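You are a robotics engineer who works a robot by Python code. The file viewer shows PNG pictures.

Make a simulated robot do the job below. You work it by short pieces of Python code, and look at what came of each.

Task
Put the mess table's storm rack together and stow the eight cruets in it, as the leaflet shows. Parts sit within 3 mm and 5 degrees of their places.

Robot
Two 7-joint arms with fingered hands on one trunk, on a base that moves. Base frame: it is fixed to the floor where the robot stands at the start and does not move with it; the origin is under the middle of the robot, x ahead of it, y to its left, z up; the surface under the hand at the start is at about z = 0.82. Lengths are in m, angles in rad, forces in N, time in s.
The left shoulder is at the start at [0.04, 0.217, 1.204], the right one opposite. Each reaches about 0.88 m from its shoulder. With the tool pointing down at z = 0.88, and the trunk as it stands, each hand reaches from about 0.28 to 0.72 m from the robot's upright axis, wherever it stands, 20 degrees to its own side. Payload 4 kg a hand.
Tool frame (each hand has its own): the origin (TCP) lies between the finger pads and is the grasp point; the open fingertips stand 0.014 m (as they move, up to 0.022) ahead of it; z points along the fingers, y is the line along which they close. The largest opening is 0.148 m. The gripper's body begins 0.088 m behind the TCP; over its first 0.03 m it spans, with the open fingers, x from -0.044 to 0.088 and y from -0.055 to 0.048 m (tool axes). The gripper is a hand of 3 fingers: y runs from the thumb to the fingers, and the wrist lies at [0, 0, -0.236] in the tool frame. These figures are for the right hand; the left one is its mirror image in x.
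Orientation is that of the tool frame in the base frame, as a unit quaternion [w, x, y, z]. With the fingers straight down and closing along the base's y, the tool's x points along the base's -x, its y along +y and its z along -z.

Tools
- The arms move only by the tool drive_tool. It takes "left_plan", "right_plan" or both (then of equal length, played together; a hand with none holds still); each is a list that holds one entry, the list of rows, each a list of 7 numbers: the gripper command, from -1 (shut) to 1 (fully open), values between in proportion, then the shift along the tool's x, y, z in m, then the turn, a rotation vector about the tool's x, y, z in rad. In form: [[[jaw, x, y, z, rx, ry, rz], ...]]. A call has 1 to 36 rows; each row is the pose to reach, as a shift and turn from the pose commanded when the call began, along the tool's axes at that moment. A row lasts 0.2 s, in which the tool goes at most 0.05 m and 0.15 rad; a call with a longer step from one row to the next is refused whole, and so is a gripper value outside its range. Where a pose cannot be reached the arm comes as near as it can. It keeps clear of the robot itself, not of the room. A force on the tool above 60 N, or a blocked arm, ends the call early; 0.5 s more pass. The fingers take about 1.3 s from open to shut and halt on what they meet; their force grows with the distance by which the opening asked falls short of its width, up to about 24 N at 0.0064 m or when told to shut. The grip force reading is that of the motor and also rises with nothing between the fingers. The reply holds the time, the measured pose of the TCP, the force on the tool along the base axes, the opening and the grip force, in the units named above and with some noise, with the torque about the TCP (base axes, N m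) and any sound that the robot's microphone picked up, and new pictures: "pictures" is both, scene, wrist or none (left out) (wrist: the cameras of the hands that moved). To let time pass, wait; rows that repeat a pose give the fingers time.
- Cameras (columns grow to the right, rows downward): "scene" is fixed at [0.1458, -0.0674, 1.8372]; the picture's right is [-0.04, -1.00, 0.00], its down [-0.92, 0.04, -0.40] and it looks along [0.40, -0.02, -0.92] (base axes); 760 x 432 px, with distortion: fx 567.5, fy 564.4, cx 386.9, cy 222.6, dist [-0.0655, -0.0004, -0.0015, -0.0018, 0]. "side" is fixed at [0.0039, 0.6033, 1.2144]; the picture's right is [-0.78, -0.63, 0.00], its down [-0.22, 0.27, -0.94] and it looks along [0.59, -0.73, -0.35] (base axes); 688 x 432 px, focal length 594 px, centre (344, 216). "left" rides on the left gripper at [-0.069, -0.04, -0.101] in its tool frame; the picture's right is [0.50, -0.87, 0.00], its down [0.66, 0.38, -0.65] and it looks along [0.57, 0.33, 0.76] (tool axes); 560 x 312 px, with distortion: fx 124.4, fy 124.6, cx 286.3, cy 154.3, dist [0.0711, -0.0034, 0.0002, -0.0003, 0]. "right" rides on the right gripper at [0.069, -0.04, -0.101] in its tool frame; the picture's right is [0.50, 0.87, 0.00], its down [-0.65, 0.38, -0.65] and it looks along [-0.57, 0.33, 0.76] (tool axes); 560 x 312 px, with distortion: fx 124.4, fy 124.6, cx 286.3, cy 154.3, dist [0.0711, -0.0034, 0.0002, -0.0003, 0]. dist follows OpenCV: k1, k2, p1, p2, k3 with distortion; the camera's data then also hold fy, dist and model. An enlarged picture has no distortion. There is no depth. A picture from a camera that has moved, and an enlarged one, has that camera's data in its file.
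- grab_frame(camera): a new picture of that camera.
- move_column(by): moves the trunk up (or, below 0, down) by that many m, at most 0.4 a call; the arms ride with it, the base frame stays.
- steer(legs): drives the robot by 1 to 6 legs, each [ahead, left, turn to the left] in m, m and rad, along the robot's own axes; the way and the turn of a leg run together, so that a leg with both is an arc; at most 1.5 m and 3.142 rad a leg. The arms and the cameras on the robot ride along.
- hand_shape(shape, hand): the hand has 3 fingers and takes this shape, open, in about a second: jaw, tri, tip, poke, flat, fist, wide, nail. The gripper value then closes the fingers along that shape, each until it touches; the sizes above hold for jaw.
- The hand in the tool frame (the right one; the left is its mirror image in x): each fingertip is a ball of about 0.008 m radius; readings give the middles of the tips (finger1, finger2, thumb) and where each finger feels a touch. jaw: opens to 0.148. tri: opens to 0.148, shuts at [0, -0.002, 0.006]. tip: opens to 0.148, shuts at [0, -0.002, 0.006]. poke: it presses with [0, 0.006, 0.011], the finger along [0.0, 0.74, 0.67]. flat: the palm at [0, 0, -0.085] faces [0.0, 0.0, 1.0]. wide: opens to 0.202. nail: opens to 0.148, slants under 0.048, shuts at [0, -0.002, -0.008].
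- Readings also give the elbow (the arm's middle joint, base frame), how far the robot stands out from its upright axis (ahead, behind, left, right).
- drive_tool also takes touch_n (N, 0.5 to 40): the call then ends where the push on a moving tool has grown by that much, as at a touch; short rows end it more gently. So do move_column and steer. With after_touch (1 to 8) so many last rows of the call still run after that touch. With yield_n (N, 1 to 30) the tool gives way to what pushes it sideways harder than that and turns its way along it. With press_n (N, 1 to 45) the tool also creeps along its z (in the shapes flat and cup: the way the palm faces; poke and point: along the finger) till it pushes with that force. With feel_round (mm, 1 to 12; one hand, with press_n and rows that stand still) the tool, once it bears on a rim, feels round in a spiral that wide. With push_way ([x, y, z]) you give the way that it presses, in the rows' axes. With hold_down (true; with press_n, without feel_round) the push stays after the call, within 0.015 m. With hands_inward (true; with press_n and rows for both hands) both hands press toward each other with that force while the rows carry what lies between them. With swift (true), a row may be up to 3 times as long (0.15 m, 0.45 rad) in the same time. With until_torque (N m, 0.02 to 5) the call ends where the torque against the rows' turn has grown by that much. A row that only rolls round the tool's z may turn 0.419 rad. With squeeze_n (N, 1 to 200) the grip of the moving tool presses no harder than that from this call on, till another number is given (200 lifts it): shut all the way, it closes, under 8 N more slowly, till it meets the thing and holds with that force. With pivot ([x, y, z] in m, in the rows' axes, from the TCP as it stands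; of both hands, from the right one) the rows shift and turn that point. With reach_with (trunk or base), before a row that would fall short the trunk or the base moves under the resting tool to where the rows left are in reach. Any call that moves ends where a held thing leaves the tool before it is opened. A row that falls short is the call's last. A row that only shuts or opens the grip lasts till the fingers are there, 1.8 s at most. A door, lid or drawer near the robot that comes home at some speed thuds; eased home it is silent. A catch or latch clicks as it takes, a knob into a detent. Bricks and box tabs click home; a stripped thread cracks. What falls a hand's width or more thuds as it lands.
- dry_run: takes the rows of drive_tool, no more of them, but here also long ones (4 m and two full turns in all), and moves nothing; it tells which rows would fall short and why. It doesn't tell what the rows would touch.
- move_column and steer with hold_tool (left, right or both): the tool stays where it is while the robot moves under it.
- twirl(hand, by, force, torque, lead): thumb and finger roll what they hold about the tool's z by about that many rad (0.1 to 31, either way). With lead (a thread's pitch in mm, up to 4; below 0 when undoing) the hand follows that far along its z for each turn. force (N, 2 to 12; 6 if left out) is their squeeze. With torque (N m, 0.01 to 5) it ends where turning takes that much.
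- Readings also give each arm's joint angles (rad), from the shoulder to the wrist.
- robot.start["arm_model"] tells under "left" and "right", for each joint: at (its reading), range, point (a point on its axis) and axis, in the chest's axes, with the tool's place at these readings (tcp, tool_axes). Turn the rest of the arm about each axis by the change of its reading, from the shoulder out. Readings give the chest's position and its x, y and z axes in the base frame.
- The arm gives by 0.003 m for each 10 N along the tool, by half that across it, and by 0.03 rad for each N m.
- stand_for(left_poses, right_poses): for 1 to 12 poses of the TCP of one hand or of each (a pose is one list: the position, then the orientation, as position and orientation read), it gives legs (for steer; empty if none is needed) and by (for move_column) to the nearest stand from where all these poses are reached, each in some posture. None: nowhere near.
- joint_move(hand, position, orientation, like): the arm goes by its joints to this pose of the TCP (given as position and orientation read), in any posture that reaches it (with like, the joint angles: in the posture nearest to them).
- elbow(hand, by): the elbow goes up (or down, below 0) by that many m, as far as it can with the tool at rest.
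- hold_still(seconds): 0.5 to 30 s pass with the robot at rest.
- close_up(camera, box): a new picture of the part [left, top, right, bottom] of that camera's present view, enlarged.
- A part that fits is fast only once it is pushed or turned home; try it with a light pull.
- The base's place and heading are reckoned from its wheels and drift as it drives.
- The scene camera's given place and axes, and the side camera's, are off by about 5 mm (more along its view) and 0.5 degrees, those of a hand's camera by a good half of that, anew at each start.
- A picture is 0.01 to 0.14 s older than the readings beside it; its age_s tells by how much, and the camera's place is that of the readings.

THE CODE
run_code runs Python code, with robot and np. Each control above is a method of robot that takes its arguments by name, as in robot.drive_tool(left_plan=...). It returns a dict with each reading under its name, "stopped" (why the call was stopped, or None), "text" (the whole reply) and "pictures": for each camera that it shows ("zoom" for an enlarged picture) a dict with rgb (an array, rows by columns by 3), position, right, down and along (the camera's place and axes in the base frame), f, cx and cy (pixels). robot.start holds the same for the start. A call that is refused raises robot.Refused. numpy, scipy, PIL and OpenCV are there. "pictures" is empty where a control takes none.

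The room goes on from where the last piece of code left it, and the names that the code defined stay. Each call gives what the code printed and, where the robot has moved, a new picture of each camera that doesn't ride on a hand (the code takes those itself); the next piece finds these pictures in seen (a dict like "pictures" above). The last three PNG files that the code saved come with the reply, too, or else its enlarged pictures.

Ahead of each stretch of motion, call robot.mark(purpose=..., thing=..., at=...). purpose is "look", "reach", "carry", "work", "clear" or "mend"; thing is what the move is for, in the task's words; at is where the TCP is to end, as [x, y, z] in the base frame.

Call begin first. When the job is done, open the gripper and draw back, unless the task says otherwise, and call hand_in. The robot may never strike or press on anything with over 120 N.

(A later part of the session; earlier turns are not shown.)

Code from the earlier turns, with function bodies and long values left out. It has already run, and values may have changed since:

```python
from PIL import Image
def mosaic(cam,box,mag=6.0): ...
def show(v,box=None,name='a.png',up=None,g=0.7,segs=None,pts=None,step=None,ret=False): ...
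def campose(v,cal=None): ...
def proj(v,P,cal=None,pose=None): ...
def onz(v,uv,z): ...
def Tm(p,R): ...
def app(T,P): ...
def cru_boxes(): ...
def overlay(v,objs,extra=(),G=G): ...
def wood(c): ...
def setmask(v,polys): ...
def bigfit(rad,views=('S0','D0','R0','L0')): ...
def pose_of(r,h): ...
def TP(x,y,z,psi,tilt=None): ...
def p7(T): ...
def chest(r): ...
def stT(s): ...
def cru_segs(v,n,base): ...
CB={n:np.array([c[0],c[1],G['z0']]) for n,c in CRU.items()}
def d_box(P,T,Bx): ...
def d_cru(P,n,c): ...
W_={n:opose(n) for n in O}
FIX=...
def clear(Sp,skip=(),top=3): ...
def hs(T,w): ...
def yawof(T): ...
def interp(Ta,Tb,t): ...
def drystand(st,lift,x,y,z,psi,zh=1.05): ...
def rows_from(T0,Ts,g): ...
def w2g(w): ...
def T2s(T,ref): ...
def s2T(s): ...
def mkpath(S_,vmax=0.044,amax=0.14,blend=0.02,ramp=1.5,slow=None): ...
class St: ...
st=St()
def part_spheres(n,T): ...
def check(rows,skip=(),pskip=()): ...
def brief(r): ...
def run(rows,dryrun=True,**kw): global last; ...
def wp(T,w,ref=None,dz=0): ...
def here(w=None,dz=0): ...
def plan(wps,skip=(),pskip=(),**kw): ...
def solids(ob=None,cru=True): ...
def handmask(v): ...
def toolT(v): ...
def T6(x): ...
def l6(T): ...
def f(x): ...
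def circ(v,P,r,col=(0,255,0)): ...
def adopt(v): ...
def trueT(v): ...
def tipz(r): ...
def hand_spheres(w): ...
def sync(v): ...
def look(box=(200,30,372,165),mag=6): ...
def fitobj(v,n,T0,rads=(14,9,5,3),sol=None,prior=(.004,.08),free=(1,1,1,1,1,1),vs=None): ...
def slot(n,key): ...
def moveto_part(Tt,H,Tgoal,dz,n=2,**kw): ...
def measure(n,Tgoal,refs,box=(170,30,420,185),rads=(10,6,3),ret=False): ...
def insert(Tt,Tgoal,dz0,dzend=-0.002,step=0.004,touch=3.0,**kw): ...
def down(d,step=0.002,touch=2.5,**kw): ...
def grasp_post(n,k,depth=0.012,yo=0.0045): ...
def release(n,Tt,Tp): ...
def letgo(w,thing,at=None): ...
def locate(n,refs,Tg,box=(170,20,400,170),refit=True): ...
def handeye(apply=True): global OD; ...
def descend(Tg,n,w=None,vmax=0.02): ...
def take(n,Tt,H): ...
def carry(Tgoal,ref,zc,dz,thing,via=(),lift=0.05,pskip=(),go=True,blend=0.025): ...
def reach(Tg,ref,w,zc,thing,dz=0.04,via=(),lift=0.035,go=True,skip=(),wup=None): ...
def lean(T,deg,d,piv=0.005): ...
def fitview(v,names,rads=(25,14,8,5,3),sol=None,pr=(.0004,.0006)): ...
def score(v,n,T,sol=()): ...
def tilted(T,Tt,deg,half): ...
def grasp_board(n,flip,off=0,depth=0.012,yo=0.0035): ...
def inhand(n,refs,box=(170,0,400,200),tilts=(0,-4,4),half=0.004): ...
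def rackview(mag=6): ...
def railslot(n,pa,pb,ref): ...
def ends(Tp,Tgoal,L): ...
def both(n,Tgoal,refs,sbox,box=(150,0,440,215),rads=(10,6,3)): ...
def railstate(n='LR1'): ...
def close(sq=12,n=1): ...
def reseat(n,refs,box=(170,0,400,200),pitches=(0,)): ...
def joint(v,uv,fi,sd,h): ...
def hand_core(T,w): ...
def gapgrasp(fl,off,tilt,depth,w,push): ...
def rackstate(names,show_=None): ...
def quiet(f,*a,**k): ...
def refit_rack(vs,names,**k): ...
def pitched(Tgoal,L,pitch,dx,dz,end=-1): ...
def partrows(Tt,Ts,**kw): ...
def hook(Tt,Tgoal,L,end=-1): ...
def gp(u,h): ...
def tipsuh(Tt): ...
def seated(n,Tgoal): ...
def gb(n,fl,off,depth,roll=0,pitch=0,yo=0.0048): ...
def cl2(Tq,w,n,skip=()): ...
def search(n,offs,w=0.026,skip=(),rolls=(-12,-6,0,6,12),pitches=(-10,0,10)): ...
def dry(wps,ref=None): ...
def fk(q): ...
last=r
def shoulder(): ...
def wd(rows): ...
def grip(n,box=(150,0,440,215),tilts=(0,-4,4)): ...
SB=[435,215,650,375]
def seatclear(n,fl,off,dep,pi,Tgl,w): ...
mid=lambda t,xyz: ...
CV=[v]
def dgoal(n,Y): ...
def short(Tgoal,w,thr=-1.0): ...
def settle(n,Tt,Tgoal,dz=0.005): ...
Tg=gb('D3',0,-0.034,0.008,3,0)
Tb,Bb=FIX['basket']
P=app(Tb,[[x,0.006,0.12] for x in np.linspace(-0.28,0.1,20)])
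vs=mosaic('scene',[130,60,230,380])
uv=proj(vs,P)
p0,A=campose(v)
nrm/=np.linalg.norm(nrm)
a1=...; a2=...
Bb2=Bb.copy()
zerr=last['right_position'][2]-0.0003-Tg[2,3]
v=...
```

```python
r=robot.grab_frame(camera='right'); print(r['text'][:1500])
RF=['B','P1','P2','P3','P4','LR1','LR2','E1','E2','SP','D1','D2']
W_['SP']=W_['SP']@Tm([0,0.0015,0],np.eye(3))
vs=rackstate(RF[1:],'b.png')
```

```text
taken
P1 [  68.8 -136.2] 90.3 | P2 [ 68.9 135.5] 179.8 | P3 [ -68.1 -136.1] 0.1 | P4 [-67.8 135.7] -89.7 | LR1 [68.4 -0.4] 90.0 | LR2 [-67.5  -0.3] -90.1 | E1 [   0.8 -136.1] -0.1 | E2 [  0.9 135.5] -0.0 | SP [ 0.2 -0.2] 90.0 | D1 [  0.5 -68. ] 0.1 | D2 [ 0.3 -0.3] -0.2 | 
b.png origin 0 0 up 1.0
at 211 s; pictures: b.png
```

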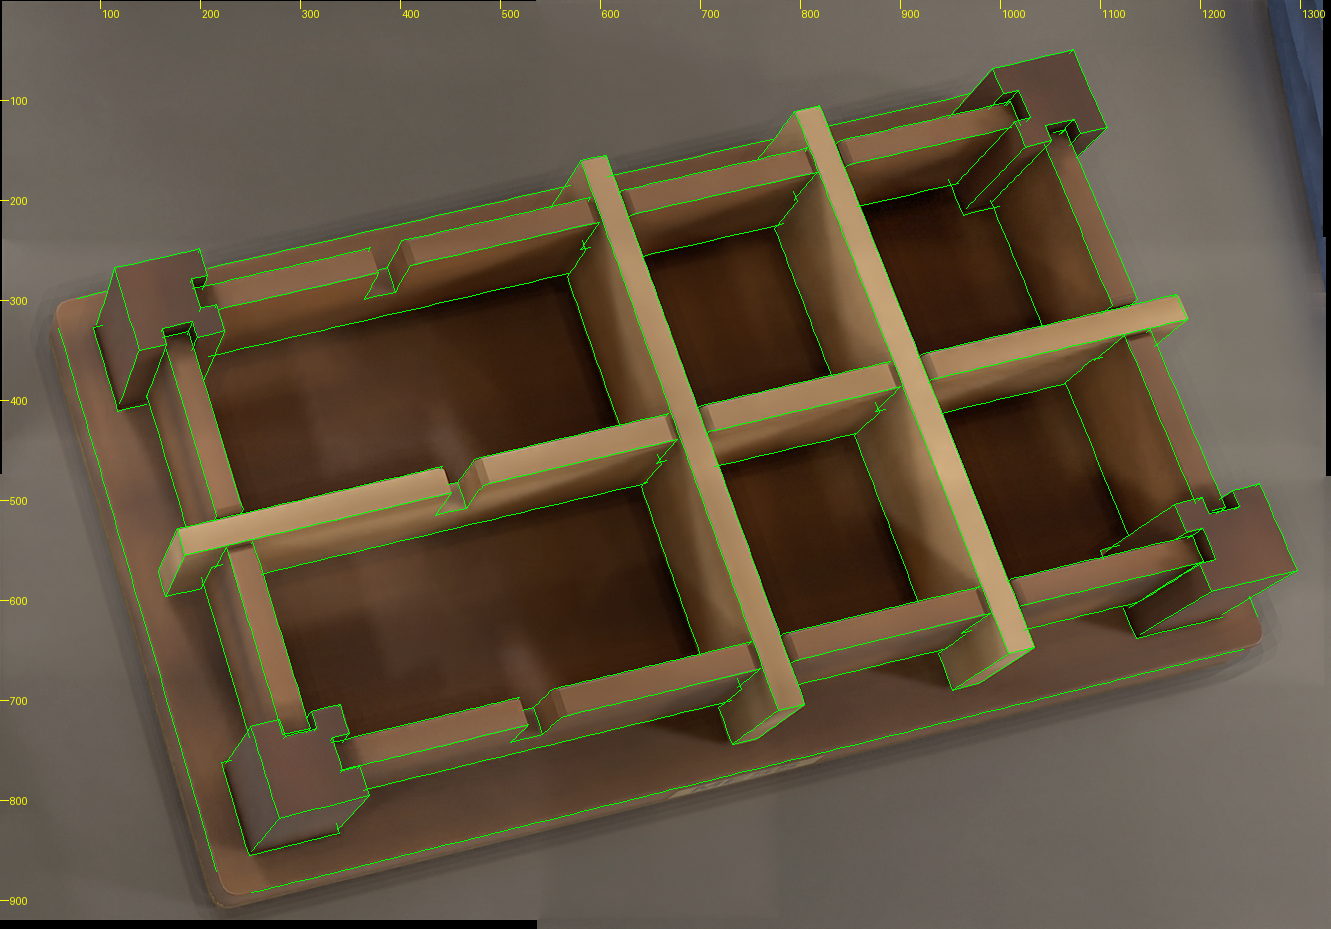

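```python
r=robot.hold_still(seconds=0.5); last=r; brief(r); print(r['right_fingertips']); Image.new('RGB',(8,8)).save('z.png')
```

```text
t 211.3 pos [0.4405 0.2709 0.8662] psi 1.72 err mm [ 0.2 -3.6 -1.9] F [0.2, 0.0, 1.1] M [-0.03, 0.0, 0.01] w 0.0103 gf 23.9 | stop: None
    right_mean force: [0.12, -0.29, 0.16] / right_touch: [-, -, [0.0003, -0.009, 0.0055]]
[[0.003, 0.0035, 0.0042], [-0.0069, 0.004, 0.0029], [0.0002, -0.0145, 0.005]]
at 211 s; pictures: scene, side, z.png
```

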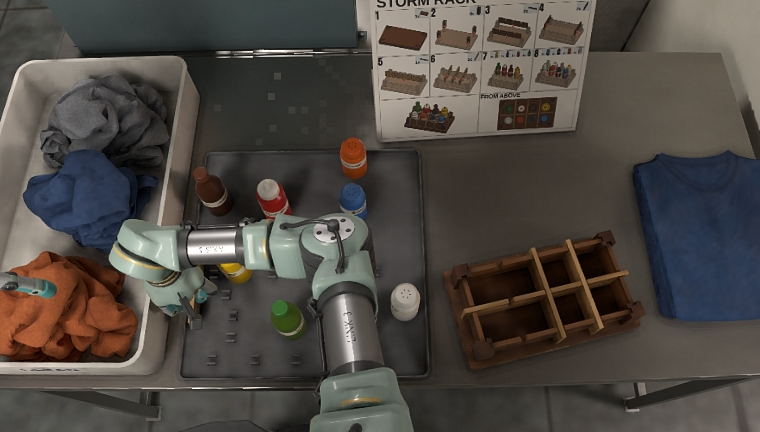

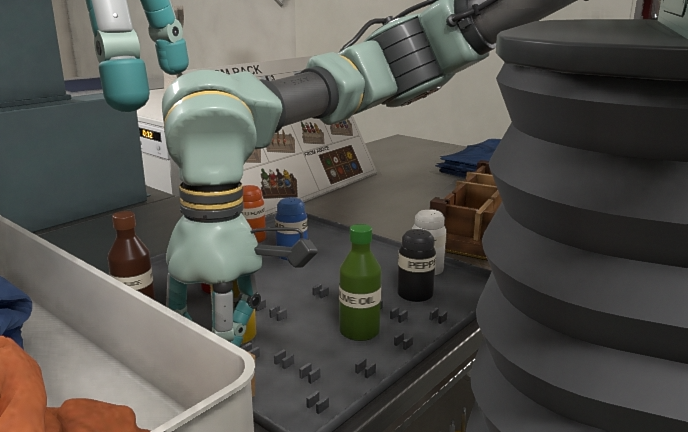

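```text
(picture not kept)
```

```python
v,Tt2,Tp,H=grip('D3',box=(150,0,440,215),tilts=(2,6))
take('D3',s2T(st.cmd),H)
Tgoal=dgoal('D3',0.0679)
carry(Tgoal,11,1.035,0.064,'divider')
v,Tt,Tp=reseat('D3',RF,box=(150,0,440,215),pitches=(0,4,-4))
Th=Tm([0,0,0.064],np.eye(3))@Tgoal; ends(Tp,Th,0.136)
show(v,segs=overlay(v,{**W_,'D3':Tp},cru_boxes()))
```

```text
D3 n 169 med 0.50 d(mm,deg) [ 2.3   0.73 -4.22] [ 2.07  0.97 -1.88] sd [0.1 0.1 0.4 2.9 2.2 0.8]
D3 n 186 med 0.17 d(mm,deg) [ 1.61 -1.6   2.15] [-1.03  0.48 -2.14] sd [0.  0.  0.2 1.3 1.8 0.5]
[123, 154] vs plan mm [1.3 1.4 2.1] deg [ 4.97  0.59 -2.12]
tips in part frame [[-0.039, 0.0087, 0.0373], [-0.0292, 0.0096, 0.0386], [-0.0355, -0.0092, 0.0371]]
notches [[-0.0674, 0.0676], [0.0002, 0.0677], [0.0684, 0.0675]]
20 rows; clearance hand/part [('basket', 9.6), ('yellow', 27.8), ('LR2', 42.9)] [('LR2', 16.8), ('LR1', 16.8), ('SP', 16.9)]
t 216.6 pos [ 0.3705 -0.2953  0.9495] psi 12.87 err mm [ 2.9 -4.  -1.1] F [0.6, -0.6, -0.1] M [0.02, -0.01, 0.02] w 0.0102 gf 24.2 | stop: None
    right_touch: [-, -, [0.0002, -0.0083, 0.0055]] / right joints allow a turn about the tool's z of: [1.396, -4.712]
view n 535 med 0.37 dv [-0.2  0.1 -1.2 -1.2  0.1  1. ]
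D3 n 186 med 0.17 d(mm,deg) [ 0.21 -0.64 -1.27] [-0.66  1.41 -1.53] sd [0.1 0.1 0.2 1.6 1.6 0.5]
D3 n 186 med 0.17 d(mm,deg) [ 0.69 -0.53  1.24] [-0.46 -2.58 -1.41] sd [0.1 0.1 0.2 1.6 1.6 0.5]
D3 n 186 med 0.17 d(mm,deg) [-0.44 -0.75 -3.75] [-0.86  5.4  -1.64] sd [0.  0.1 0.2 1.6 1.6 0.5]
slip mm [-0.5 -1.  -1.3] deg [-0.66  1.41 -1.53]
   bottom ends vs goal mm [[-0.34, -4.55, -3.61], [-0.25, -0.54, -0.81]]
a.png origin 0 0 up 0.9014
at 217 s; pictures: scene, side, a.png
```

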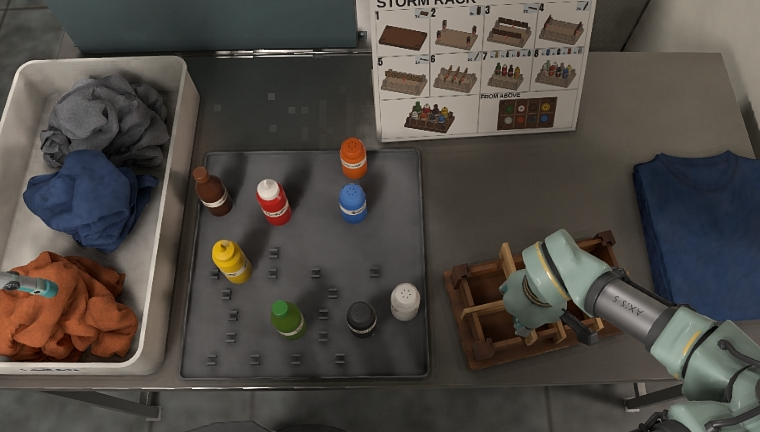

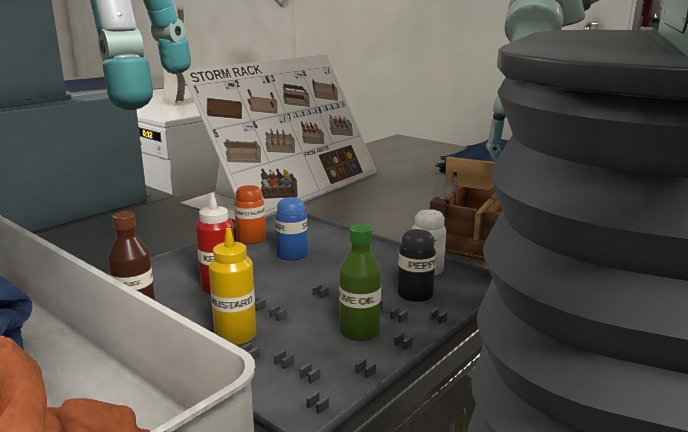

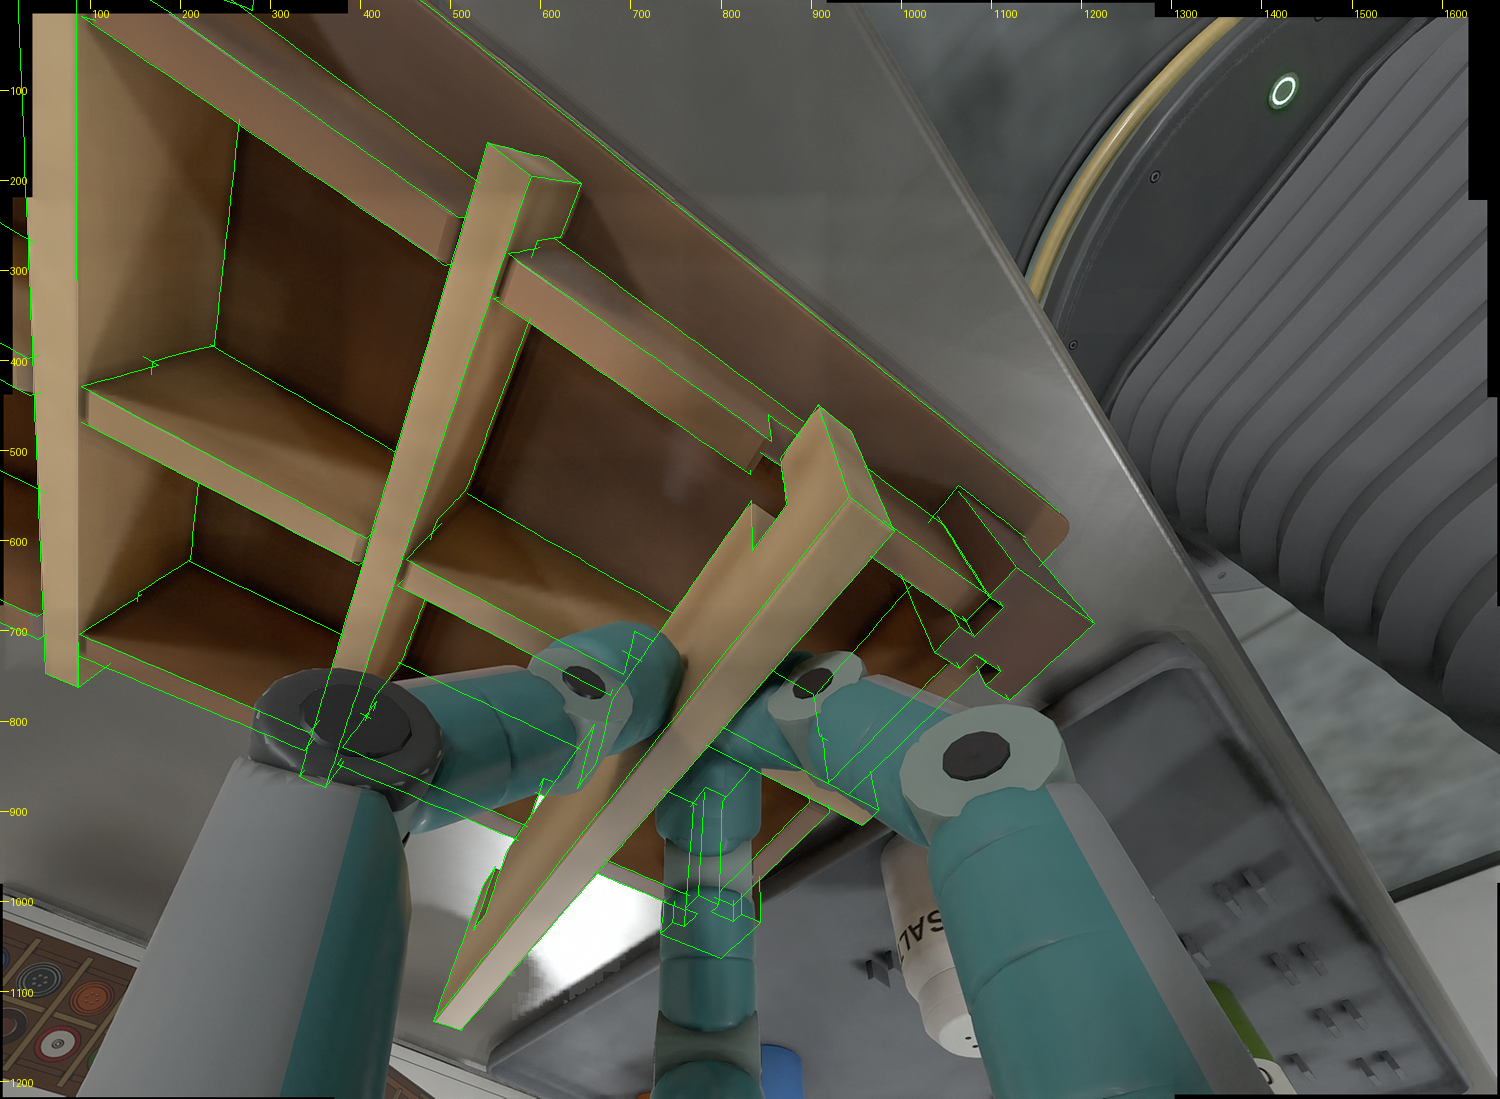

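```python
moveto_part(Tt,st.held[1],Tgoal,0.051)
Th=Tm([0,0,0.051],np.eye(3))@Tgoal
v,vs,Tt,Tp=both('D3',Th,RF,SB,box=(150,0,440,215))
d0=short(Tgoal,0.010); d1=short(Tgoal,0.026); print(d0,d1)
show(vs,segs=overlay(vs,{**W_,'D3':Tp},cru_boxes()),box=(100,100,900,950),up=1.2)
```

```text
t 217.4 pos [ 0.3677 -0.2935  0.9381] psi 14.95 err mm [ 0.7 -1.6  0.1] F [-0.2, 0.4, -1.3] M [0.02, 0.01, 0.01] w 0.0102 gf 23.7 | stop: None
    right_touch: [-, -, [-0.0004, -0.0094, 0.0044]] / right joints allow a turn about the tool's z of: [1.396, -4.712]
view n 506 med 0.36 dv [ 1.  -0.2 -1.1 -0.4  0.2 -1.2]
D3 n 185 med 0.19 d(mm,deg) [-0.    0.02 -0.06] [-0.03 -0.   -0.02] sd [0.1 0.1 0.2 1.7 1.4 0.5]
part vs goal mm [-1.4   1.32  0.02] deg [0.12 0.07 0.29]
   bottom ends vs goal mm [[-1.4, 1.74, -0.08], [-1.4, 0.9, 0.13]]
D3 n 315 med 0.40 d(mm,deg) [-0.04 -0.11  0.36] [ 0.09 -0.08 -0.04] sd [0.  0.  0.1 1.6 1.2 0.5]
   bottom ends vs goal mm [[-1.4, 1.61, 0.39], [-1.4, 0.9, 0.37]]
0.009000000000000001 0.0145
a.png origin 100 100 up 1.2
at 217 s; pictures: scene, side, a.png
```

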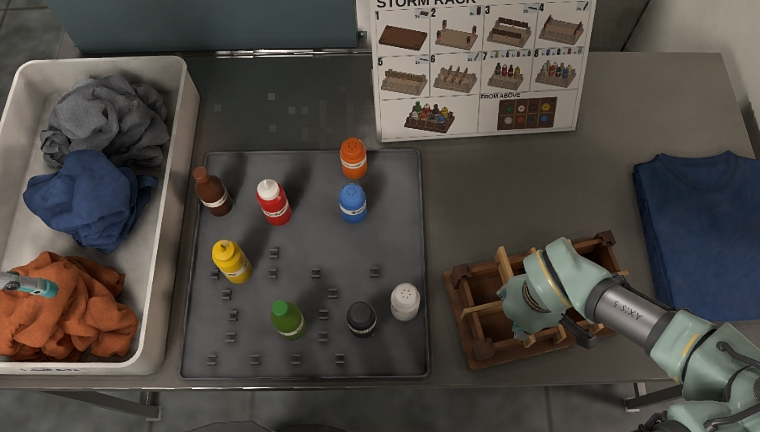

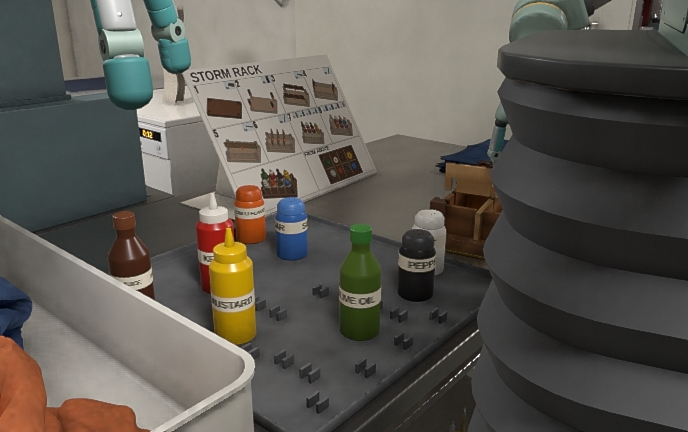

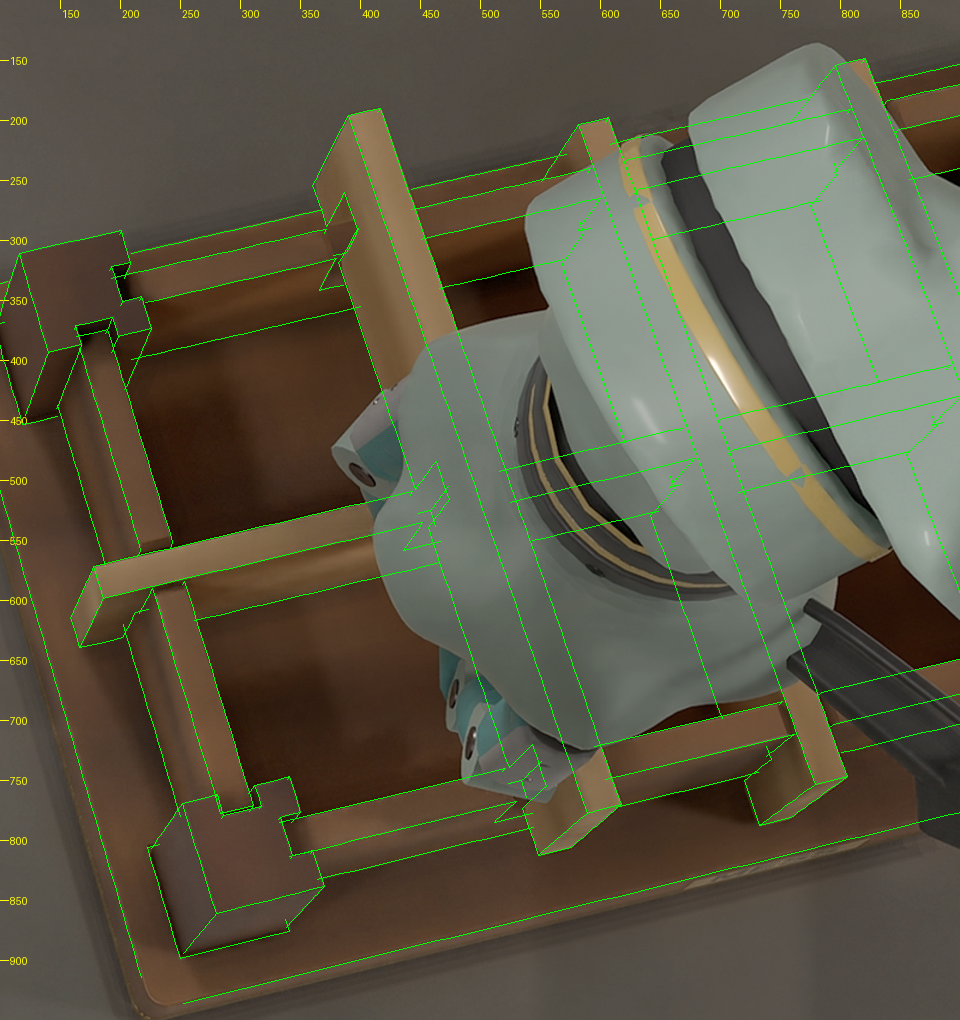

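```python
insert(Tt,Tgoal@Tm([-0.0003,0.0003,0],np.eye(3)),0.0495,0.029,step=0.005,touch=2.5)
Th=Tm([0,0,0.029],np.eye(3))@Tgoal
v,vs,Tt,Tp=both('D3',Th,RF,SB,box=(150,0,440,215))
Te=Tgoal@np.linalg.inv(st.held[1]); print(clear(hand_core(Tm([0,0,0.006],np.eye(3))@Te,0.004),[],2))
show(v,segs=overlay(v,{**W_,'D3':Tp},cru_boxes()),up=0.7)
```

```text
t 219.1 pos [ 0.3687 -0.2954  0.9152] psi 14.48 err mm [ 2.  -3.8 -0.5] F [0.1, -0.2, 0.2] M [0.02, 0.01, 0.02] w 0.0102 gf 24.1 | stop: None
    right_touch: [-, -, [0.0007, -0.0087, 0.0054]] / right joints allow a turn about the tool's z of: [1.222, -4.712]
view n 472 med 0.48 dv [-1.2 -0.4 -0.5 -0.4 -1.   1. ]
D3 n 158 med 0.18 d(mm,deg) [ 0.04  0.07 -0.29] [-0.16  0.07  0.  ] sd [0.1 0.1 0.2 1.7 1.5 0.6]
part vs goal mm [-0.29 -0.18 -1.88] deg [-0.35  0.41 -0.19]
   bottom ends vs goal mm [[-0.29, -0.45, -2.48], [-0.28, 0.1, -1.29]]
D3 n 267 med 0.23 d(mm,deg) [-0.01 -0.01  0.01] [0.09 0.   0.01] sd [0.  0.  0.1 1.4 1.1 0.4]
   bottom ends vs goal mm [[-0.3, -0.4, -2.47], [-0.3, 0.11, -1.27]]
[('LR2', -1.7), ('SP', 4.8)]
a.png origin 0 0 up 0.7
at 219 s; pictures: scene, side, a.png
```

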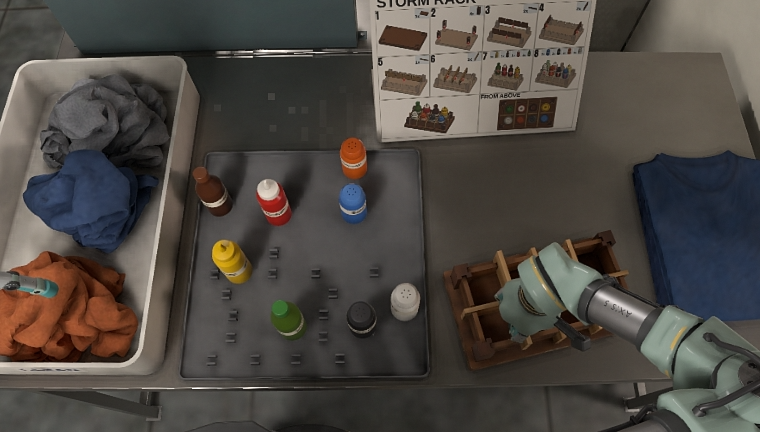

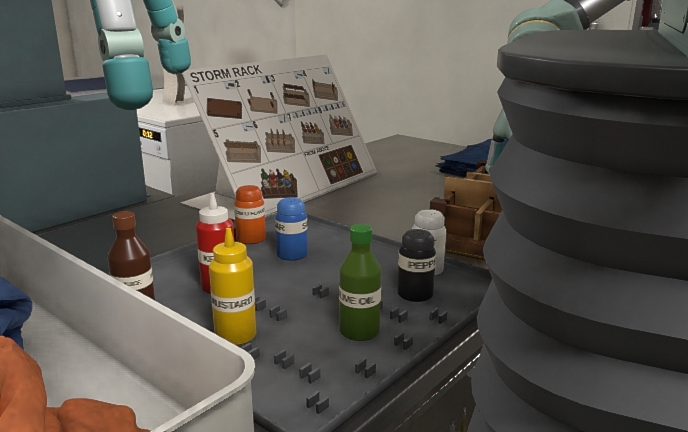

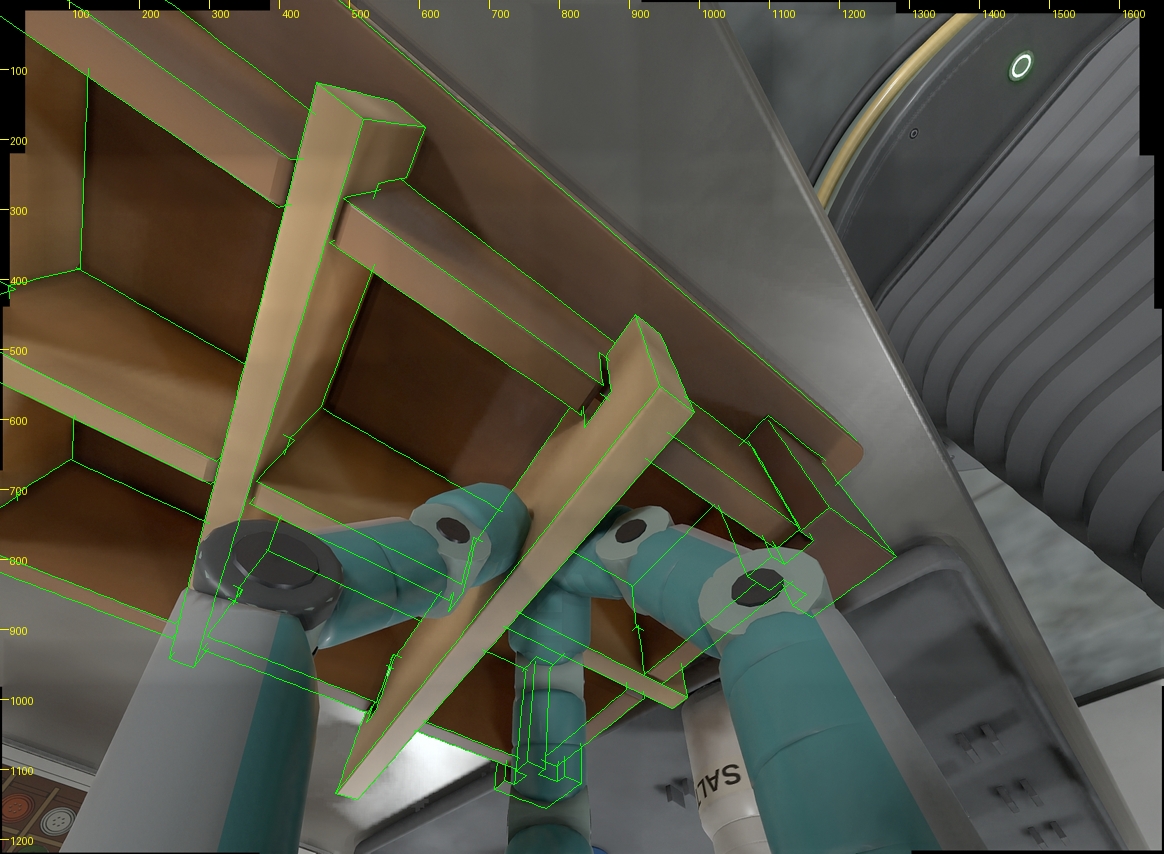

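```python
r=insert(Tt,Tgoal,0.024,0.007,step=0.005,touch=2.5)
v,Tt,Tp=seated('D3',Tgoal)
if (np.linalg.inv(Tgoal)@Tp)[2,3]<0.012:
    v,Tt,Tp=settle('D3',s2T(st.cmd),Tgoal,dz=0.006)
```

```text
t 220.5 pos [ 0.369  -0.2942  0.8942] psi 14.48 err mm [ 2.  -2.3  0.2] F [-0.2, -0.5, -0.3] M [-0.01, 0.04, 0.0] w 0.0102 gf 24.7 | stop: None
    right_touch: [-, -, [-0.0003, -0.0101, 0.0047]] / right joints allow a turn about the tool's z of: [1.222, -4.712]
by the arm: part vs goal mm [1.2 0.7 8.6] deg [ 0.18 -0.19 -0.18]
t 221.2 pos [ 0.3676 -0.2933  0.9011] psi 14.48 err mm [ 0.6 -1.4  1.1] F [0.1, 1.0, 0.5] M [0.0, -0.02, -0.02] w 0.0147 gf 0.1 | stop: None
    right joints allow a turn about the tool's z of: [1.222, -4.712]
[[0.0061, 0.0056, 0.0048], [-0.01, 0.0064, 0.0038], [-0.0006, -0.0171, 0.006]]
view n 374 med 0.52 dv [-0.7 -0.9  0.4 -0.1  1.   1.4]
D3 n 118 med 0.27 d(mm,deg) [ 0.43 -0.27  0.12] [-0.08 -0.1  -0.14] sd [0.1 0.1 0.2 2.2 1.8 0.8]
   bottom ends vs goal mm [[0.48, -0.47, 0.23], [0.48, -0.14, 0.01]]
a.png origin 0 0 up 0.8423
at 221 s; pictures: scene, side, a.png
```

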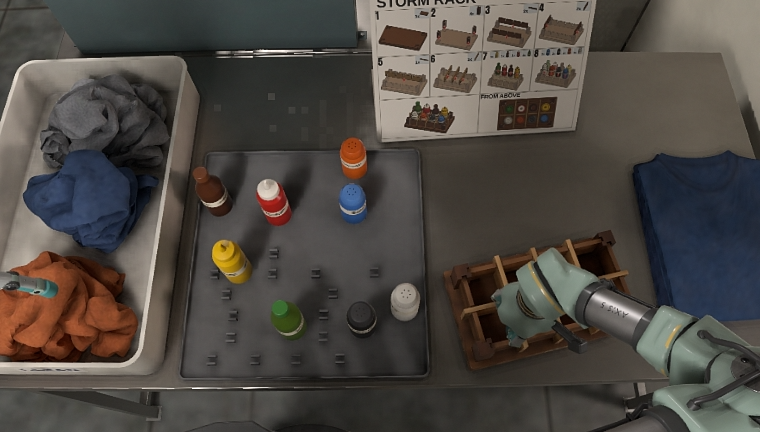

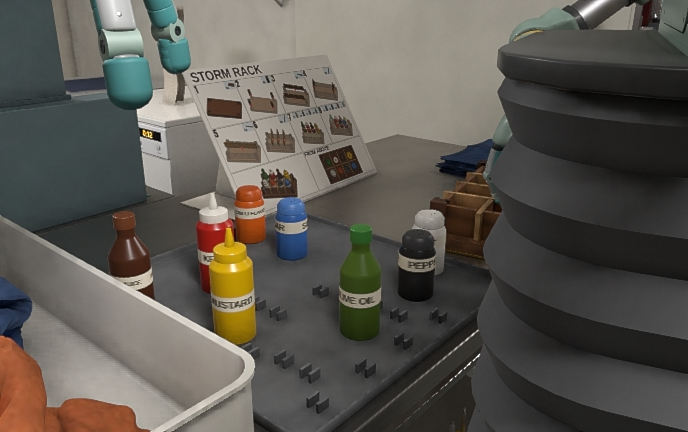

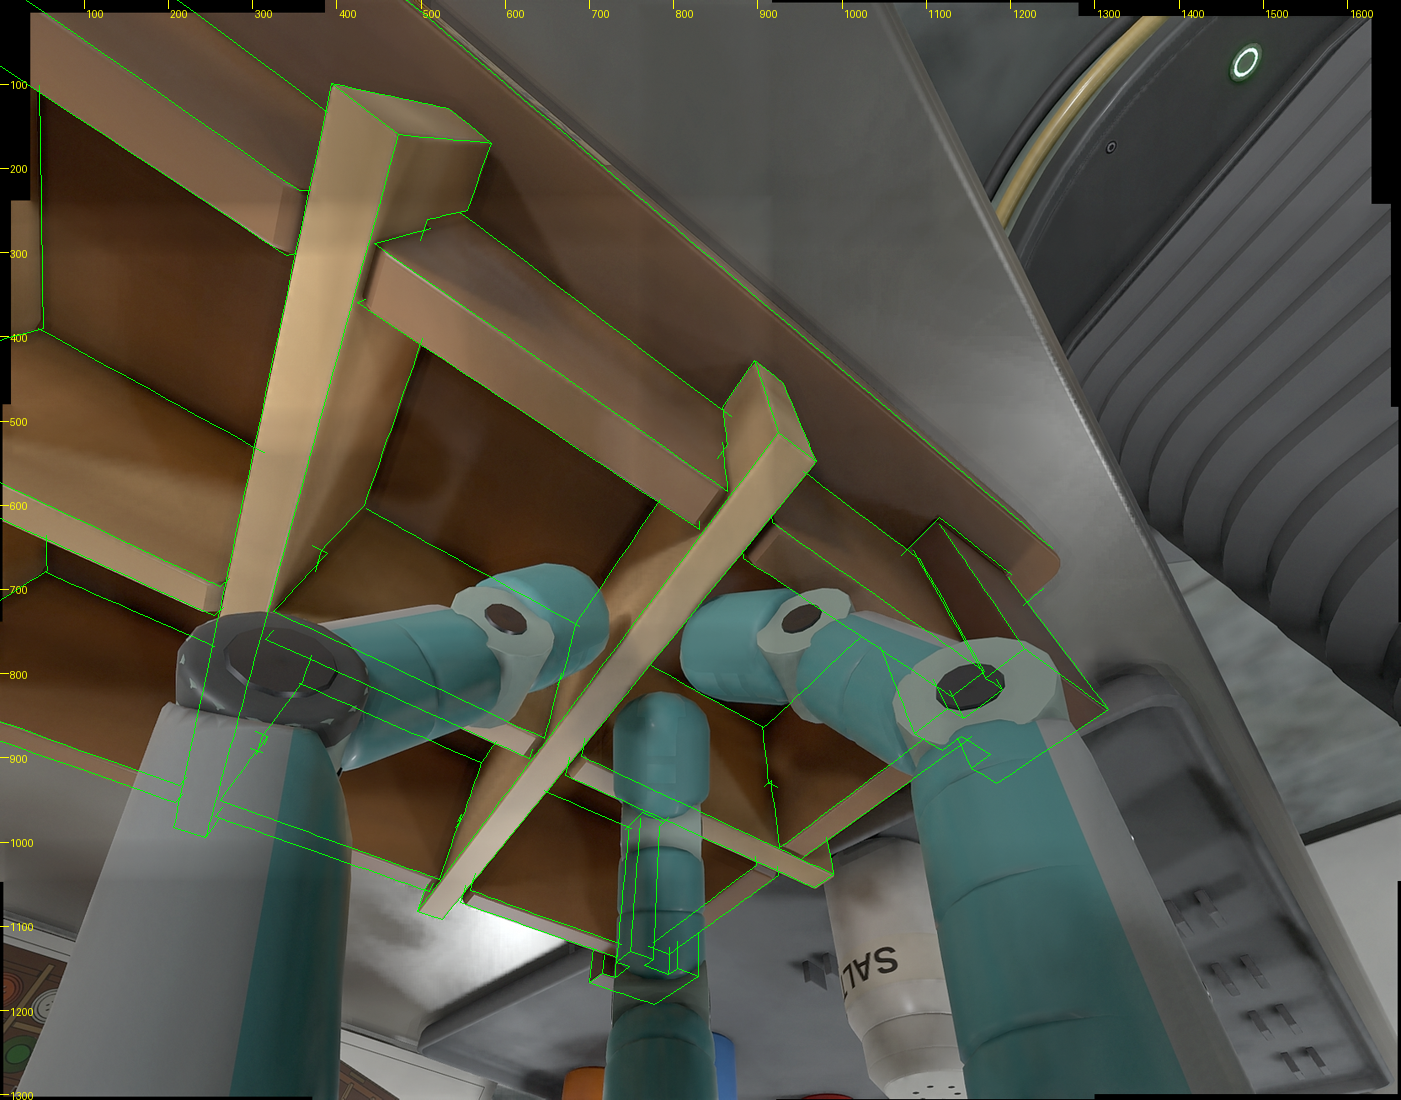

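```python
W_['D3']=Tgoal@Tm([0.0003,-0.0002,0],np.eye(3))
vl=mosaic('scene',[375,40,595,140]); show(vl,name='a.png',up=1.1)
vS=mosaic('scene',[180,125,435,350]); vD=mosaic('side',[95,175,460,355])
sg=[]
for c in CB: sg+=cru_segs(vD,c,CB[c])
show(vD,name='b.png',g=0.6,up=0.75); show(vS,name='c.png',g=0.6)
```

```text
a.png origin 0 0 up 1.1
b.png origin 0 0 up 0.75
c.png origin 0 0 up 0.8012
at 221 s; pictures: a.png, b.png, c.png
```

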